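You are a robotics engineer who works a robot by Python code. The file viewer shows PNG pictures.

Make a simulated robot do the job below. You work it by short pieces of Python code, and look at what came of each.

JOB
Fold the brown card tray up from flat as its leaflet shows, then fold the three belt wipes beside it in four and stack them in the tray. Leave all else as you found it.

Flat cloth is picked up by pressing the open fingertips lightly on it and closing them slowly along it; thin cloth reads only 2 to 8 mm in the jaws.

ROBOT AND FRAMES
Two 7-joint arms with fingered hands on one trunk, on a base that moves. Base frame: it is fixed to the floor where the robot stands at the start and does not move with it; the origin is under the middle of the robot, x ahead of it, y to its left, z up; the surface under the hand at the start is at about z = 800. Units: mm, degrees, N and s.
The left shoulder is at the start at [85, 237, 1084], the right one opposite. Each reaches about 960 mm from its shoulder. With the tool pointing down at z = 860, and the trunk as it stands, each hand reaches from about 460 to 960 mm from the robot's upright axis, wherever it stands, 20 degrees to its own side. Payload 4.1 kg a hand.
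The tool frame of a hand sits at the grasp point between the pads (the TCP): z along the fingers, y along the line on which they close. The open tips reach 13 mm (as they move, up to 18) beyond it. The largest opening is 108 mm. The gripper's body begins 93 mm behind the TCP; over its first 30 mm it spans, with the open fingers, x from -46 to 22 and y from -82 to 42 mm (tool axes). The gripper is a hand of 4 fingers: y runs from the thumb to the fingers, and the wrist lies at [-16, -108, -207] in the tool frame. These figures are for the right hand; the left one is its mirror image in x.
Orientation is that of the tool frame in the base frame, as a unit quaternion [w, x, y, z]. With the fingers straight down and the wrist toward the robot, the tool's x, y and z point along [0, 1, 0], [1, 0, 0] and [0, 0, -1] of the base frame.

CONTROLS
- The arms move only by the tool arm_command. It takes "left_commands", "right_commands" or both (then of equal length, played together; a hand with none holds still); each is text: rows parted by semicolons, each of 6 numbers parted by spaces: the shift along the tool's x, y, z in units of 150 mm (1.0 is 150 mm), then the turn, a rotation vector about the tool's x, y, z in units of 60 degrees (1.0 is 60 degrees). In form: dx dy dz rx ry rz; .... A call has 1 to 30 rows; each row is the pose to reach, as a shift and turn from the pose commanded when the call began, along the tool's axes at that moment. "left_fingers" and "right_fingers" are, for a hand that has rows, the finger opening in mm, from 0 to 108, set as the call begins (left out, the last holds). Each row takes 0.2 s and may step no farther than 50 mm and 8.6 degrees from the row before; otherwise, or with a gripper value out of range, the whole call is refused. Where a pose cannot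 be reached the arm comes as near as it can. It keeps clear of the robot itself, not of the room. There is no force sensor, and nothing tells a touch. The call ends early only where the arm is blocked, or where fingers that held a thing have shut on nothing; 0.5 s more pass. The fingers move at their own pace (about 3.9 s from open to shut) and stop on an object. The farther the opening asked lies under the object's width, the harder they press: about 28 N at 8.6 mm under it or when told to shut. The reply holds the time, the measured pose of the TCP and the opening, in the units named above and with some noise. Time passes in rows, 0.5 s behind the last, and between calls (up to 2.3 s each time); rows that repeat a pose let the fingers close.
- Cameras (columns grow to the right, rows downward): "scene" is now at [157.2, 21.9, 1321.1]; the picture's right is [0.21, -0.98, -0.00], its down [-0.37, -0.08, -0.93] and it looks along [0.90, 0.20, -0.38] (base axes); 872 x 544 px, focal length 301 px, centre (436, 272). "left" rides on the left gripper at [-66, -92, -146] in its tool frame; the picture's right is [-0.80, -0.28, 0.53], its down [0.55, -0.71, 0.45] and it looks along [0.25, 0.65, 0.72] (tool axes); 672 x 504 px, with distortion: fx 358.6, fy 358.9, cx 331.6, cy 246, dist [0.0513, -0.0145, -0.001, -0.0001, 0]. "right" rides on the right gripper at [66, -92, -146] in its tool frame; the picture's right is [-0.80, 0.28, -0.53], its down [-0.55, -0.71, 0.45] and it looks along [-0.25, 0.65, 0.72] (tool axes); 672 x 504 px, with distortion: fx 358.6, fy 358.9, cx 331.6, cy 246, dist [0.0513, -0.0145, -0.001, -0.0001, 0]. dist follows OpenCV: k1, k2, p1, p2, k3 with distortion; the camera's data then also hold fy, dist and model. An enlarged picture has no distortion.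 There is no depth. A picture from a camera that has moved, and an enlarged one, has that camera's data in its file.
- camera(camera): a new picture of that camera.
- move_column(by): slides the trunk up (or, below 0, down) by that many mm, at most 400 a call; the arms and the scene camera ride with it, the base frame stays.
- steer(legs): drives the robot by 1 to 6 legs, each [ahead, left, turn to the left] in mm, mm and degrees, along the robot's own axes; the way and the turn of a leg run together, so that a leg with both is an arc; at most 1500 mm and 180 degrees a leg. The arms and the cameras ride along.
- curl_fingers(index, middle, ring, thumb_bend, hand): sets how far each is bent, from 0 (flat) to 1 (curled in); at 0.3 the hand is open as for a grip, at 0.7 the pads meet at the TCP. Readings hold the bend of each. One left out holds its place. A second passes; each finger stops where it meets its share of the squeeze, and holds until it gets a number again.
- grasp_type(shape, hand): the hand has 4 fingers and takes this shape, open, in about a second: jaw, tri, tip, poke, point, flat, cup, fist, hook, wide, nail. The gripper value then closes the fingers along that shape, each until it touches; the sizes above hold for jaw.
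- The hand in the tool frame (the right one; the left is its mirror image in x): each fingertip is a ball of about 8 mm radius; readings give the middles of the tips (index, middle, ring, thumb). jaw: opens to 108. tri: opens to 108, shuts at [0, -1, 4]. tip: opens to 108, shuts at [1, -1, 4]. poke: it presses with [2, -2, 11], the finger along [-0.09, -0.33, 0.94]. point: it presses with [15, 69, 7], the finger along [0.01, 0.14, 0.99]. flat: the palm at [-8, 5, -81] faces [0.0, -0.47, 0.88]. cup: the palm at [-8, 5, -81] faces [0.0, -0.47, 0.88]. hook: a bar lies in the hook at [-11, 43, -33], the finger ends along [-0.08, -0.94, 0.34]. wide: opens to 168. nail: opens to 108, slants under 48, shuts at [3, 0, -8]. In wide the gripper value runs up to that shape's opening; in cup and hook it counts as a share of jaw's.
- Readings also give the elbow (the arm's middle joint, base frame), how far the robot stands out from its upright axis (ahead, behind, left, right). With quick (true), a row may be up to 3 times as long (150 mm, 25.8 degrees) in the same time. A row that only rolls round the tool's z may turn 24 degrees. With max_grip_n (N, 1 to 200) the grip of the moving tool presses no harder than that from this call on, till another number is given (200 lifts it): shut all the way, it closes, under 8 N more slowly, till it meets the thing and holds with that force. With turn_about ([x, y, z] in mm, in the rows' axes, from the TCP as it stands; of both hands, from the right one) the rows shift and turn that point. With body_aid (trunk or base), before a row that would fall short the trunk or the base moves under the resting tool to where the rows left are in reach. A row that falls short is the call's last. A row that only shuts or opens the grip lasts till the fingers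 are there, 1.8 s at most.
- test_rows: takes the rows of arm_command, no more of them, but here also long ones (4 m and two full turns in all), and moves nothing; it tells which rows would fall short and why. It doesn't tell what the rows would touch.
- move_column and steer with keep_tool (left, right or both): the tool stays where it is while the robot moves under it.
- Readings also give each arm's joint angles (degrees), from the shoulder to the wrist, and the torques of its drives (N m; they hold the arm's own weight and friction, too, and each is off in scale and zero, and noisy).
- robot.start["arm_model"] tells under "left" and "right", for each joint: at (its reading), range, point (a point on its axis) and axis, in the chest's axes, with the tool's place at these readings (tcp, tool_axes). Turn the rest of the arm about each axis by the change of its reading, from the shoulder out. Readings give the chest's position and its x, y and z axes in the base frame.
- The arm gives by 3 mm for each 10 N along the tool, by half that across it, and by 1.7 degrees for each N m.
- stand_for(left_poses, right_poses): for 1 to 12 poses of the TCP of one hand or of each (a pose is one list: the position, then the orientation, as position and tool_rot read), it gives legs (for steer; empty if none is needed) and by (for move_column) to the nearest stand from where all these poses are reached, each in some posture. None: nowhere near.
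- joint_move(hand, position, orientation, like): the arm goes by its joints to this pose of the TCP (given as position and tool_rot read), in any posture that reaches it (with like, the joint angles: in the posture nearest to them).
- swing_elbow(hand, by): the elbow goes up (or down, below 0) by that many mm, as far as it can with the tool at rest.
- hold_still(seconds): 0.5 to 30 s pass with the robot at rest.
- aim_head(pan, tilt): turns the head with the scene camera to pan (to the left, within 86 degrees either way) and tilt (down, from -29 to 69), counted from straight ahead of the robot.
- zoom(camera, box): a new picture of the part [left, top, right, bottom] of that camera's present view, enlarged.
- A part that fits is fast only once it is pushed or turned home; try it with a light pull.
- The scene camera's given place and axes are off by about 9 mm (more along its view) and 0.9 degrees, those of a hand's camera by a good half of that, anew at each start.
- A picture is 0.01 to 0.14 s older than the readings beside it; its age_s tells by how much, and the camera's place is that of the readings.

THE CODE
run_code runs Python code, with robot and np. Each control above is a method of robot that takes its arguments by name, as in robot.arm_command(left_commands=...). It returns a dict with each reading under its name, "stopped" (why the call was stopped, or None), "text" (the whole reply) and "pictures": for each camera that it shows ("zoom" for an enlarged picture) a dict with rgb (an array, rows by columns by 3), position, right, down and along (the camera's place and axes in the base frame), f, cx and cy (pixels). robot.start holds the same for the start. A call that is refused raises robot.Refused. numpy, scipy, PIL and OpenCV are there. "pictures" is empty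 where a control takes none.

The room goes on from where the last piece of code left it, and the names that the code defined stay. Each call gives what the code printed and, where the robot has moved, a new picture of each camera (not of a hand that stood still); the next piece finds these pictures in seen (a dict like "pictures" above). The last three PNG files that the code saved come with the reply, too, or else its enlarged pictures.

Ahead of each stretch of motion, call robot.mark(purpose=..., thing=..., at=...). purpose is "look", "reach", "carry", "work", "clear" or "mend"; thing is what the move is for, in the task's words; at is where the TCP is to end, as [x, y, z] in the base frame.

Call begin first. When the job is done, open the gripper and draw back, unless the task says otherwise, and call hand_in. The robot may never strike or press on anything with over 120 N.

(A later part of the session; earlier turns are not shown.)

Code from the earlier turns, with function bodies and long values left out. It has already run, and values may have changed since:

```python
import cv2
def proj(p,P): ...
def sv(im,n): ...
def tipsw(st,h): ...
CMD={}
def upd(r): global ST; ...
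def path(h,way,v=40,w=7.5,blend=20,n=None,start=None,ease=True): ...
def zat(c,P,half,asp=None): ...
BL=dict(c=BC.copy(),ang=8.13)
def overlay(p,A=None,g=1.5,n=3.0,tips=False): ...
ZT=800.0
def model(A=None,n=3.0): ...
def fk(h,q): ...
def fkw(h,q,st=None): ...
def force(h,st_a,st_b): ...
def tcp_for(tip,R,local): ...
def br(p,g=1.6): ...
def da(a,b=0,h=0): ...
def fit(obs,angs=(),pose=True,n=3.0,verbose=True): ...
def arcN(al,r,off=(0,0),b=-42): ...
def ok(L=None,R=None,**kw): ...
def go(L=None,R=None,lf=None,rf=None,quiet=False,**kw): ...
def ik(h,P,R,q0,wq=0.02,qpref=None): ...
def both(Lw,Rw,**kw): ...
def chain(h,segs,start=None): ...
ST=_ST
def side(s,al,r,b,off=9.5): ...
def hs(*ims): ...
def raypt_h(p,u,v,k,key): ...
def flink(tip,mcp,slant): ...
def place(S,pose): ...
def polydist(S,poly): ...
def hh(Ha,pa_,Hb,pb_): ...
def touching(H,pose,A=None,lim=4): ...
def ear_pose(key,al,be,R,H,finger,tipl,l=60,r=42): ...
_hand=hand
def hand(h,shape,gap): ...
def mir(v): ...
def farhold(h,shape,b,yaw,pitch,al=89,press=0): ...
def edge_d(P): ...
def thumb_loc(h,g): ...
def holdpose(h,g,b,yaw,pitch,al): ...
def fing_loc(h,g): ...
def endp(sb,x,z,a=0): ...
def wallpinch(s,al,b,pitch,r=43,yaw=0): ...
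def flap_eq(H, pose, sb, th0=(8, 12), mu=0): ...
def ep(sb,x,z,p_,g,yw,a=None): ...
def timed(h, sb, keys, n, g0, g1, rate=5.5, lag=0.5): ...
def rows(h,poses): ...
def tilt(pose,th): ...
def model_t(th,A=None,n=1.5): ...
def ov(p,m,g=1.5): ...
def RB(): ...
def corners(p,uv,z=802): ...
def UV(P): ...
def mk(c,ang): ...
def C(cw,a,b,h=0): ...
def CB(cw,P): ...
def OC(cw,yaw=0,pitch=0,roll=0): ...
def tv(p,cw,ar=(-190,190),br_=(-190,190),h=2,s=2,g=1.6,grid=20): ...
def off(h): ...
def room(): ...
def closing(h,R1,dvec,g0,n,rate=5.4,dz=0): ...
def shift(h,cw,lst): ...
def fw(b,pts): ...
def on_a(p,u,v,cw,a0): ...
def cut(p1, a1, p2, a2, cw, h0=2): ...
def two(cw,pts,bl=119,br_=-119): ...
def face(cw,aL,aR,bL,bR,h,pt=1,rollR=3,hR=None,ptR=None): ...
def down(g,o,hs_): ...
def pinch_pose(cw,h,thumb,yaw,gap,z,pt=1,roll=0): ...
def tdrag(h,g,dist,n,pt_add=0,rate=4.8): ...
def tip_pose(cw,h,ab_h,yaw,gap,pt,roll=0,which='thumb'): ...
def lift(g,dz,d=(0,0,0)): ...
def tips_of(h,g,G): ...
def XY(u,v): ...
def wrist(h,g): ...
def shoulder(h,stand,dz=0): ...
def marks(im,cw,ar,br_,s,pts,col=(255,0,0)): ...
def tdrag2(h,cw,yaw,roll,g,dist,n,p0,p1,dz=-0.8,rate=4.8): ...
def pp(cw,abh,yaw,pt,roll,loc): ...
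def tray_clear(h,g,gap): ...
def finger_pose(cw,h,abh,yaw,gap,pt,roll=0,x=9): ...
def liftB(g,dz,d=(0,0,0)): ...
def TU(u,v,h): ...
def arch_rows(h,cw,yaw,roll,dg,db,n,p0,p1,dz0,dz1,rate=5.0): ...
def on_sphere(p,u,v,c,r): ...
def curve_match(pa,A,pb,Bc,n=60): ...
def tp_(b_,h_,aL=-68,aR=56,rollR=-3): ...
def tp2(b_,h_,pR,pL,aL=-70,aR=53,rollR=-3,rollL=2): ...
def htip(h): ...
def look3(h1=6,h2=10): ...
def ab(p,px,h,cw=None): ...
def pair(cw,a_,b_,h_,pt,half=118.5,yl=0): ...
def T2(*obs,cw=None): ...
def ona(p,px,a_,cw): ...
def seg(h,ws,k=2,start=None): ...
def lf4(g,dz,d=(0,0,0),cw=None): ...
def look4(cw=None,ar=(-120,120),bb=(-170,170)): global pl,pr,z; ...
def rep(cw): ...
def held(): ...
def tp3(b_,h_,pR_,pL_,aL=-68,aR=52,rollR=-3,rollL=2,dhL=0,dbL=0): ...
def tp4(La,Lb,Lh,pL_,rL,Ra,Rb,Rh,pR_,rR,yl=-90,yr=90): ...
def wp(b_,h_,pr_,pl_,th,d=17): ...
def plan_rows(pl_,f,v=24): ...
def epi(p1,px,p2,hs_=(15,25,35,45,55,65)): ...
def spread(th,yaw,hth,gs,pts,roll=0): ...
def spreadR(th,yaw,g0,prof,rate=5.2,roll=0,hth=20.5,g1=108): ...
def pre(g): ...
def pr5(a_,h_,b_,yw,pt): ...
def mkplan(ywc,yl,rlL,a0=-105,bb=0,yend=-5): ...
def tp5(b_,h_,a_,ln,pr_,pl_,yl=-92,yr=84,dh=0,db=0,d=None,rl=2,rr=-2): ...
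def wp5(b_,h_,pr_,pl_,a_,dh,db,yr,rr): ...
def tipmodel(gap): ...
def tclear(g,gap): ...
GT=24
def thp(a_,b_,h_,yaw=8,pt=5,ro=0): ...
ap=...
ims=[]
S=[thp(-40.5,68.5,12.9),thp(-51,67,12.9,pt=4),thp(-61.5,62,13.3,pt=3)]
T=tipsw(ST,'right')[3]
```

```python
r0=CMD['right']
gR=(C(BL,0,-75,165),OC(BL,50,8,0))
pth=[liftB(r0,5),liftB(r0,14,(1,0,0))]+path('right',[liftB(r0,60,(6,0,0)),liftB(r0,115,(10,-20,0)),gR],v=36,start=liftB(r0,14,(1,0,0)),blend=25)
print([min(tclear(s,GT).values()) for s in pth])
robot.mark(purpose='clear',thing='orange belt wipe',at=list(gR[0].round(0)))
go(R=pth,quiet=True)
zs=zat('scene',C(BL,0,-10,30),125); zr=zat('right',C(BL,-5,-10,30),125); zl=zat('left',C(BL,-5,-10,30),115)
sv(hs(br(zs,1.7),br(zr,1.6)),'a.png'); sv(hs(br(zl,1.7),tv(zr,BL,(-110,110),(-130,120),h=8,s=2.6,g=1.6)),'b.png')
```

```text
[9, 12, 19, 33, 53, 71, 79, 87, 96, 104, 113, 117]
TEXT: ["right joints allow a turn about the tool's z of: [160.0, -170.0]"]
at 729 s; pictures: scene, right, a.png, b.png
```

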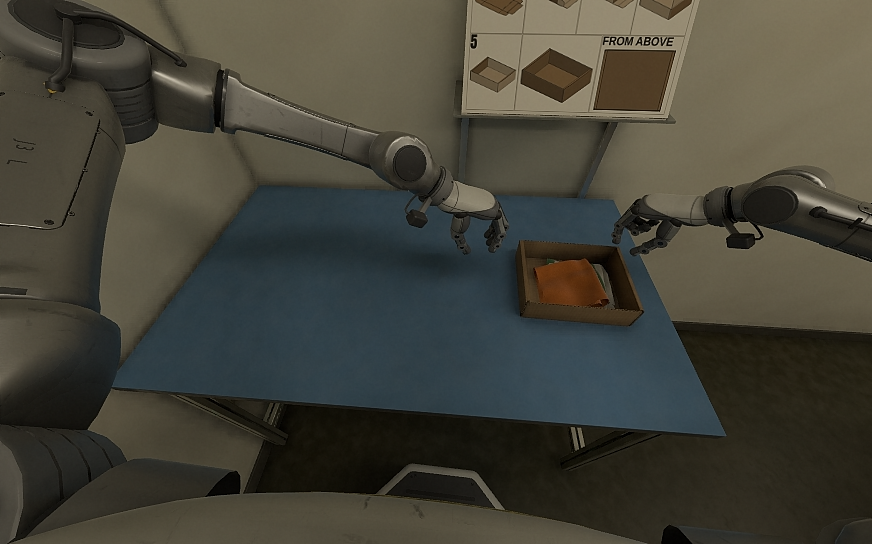

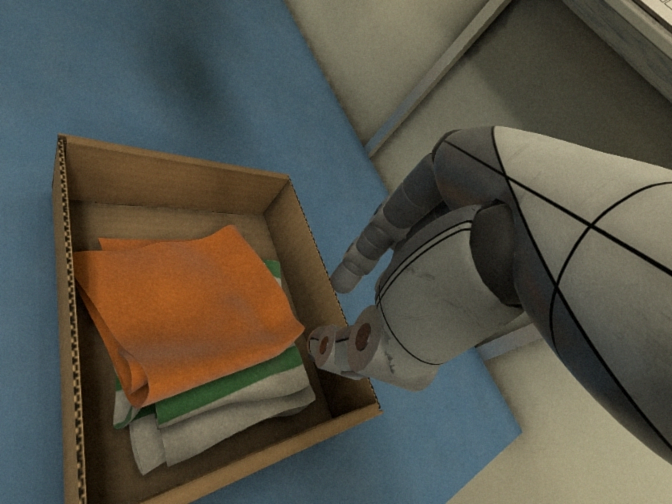

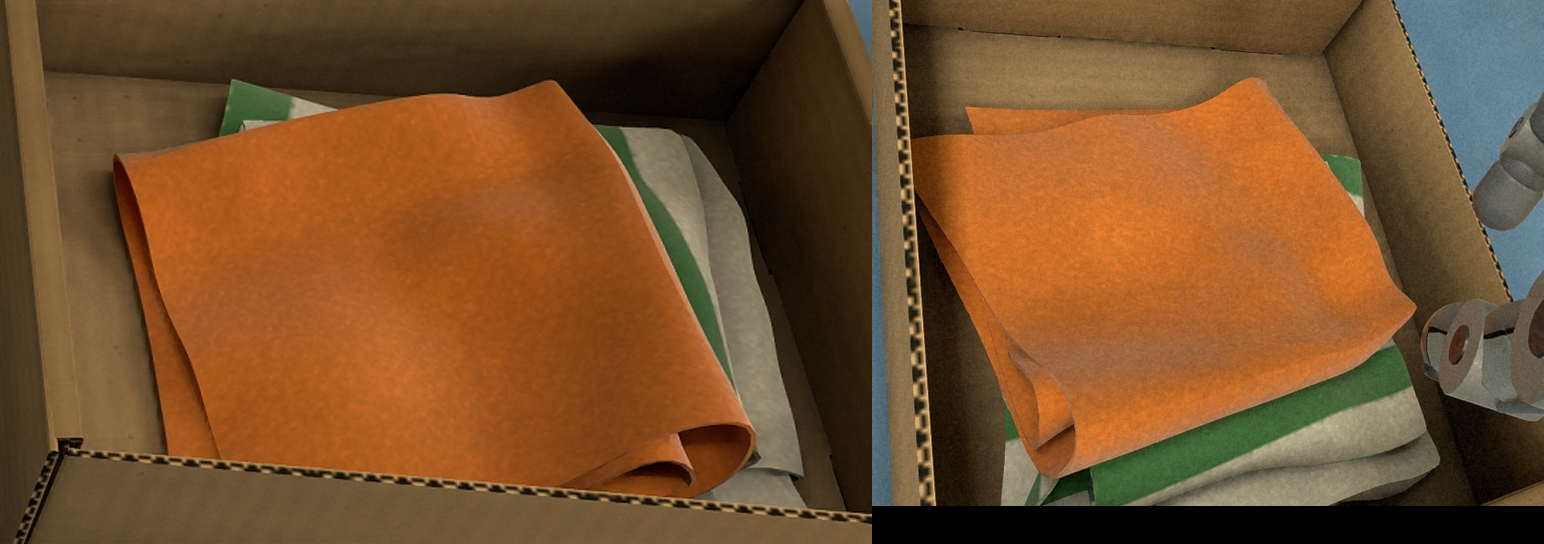

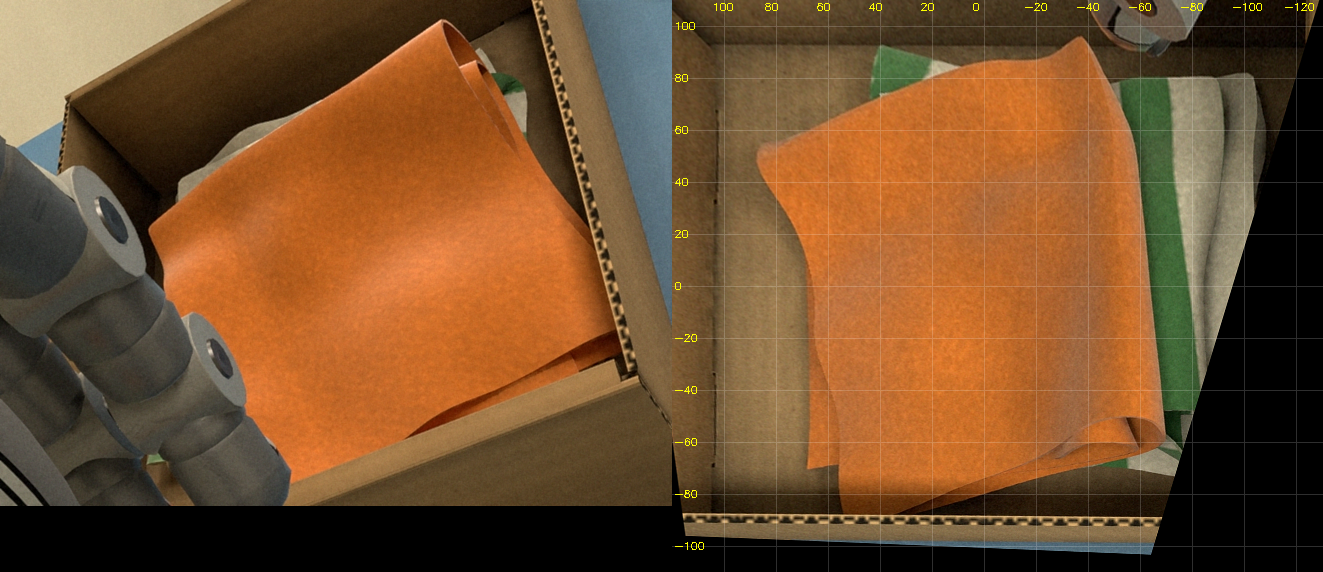

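```python
gL=(C(BL,-130,330,230),OC(BL,-65,8,0)); gR=(C(BL,-110,-130,235),OC(BL,55,10,0))
Lp,Rp=both([gL],[gR],v=16); print(len(Lp),ok(Lp,Rp))
robot.mark(purpose='clear',thing='belt wipes and tray',at=list(gR[0].round(0)))
go(Lp,Rp,lf=108,rf=108,quiet=True); room()
zs=zat('scene',C(BL,0,0,30),185); zr=zat('right',C(BL,0,0,30),175); zl=zat('left',C(BL,0,0,30),175)
sv(hs(br(zs,1.7),br(zr,1.6)),'a.png'); sv(br(zl,1.7),'b.png')
```

```text
10 (True, ['every row is in reach'])
TEXT: ["left joints allow a turn about the tool's z of: [350.0, -10.0]", "right joints allow a turn about the tool's z of: [20.0, -170.0]"]
elbows [[69.0, 943.0], [-191.0, -85.0]] 1432.0 1319.0 stands out [560.0, 290.0, 510.0, 690.0]
at 732 s; pictures: scene, right, left, a.png, b.png
```

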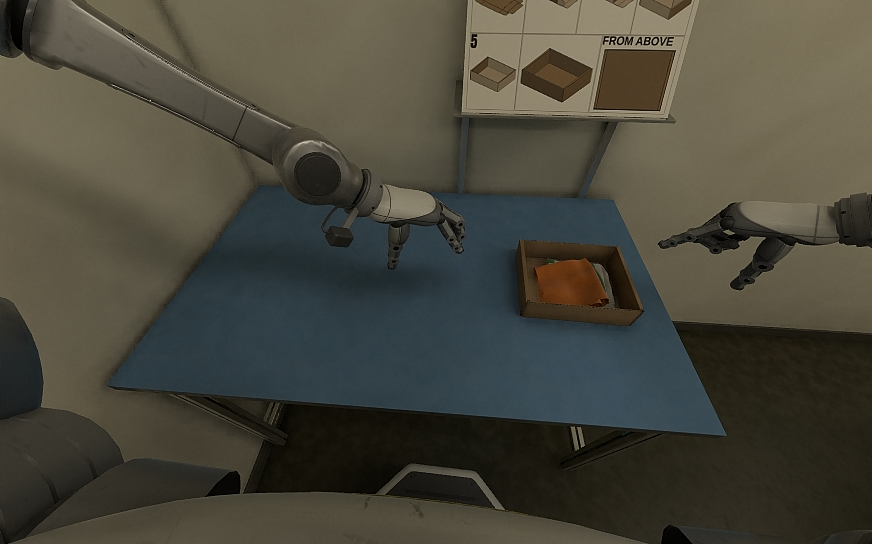

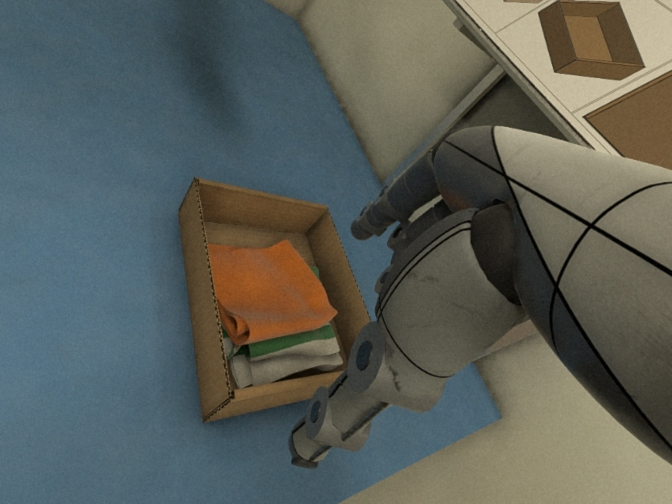

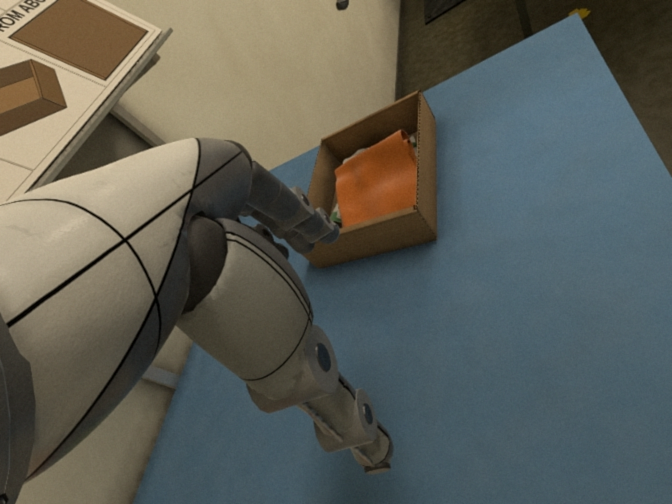

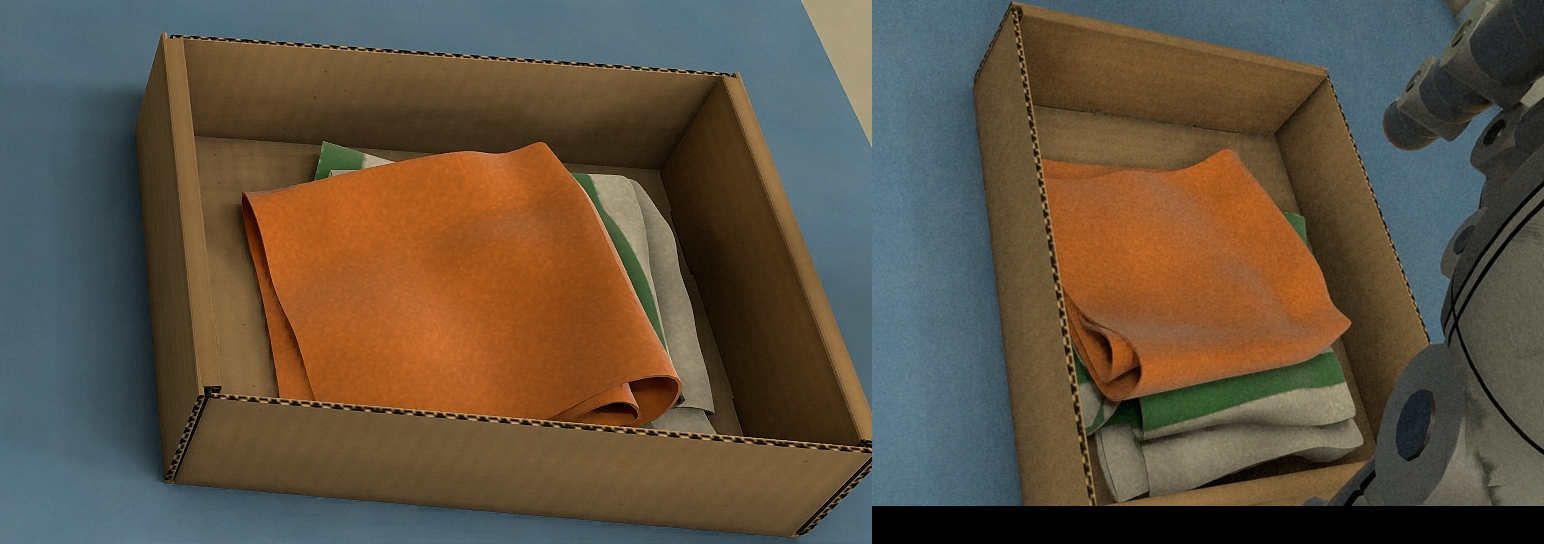

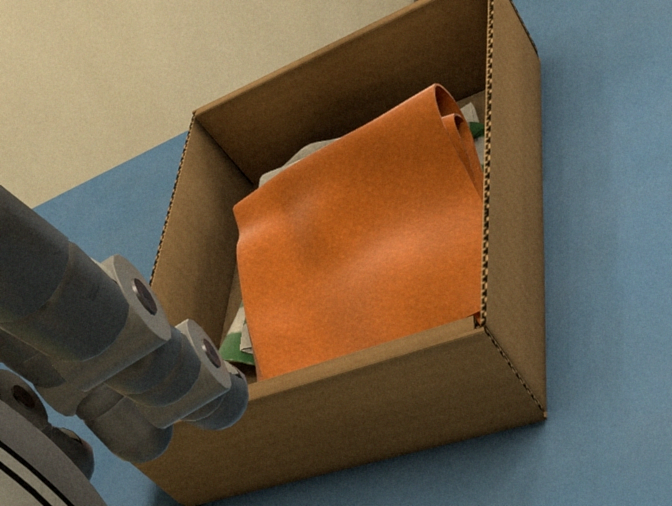

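Request:
hand_in()

```text
Handed in.
```

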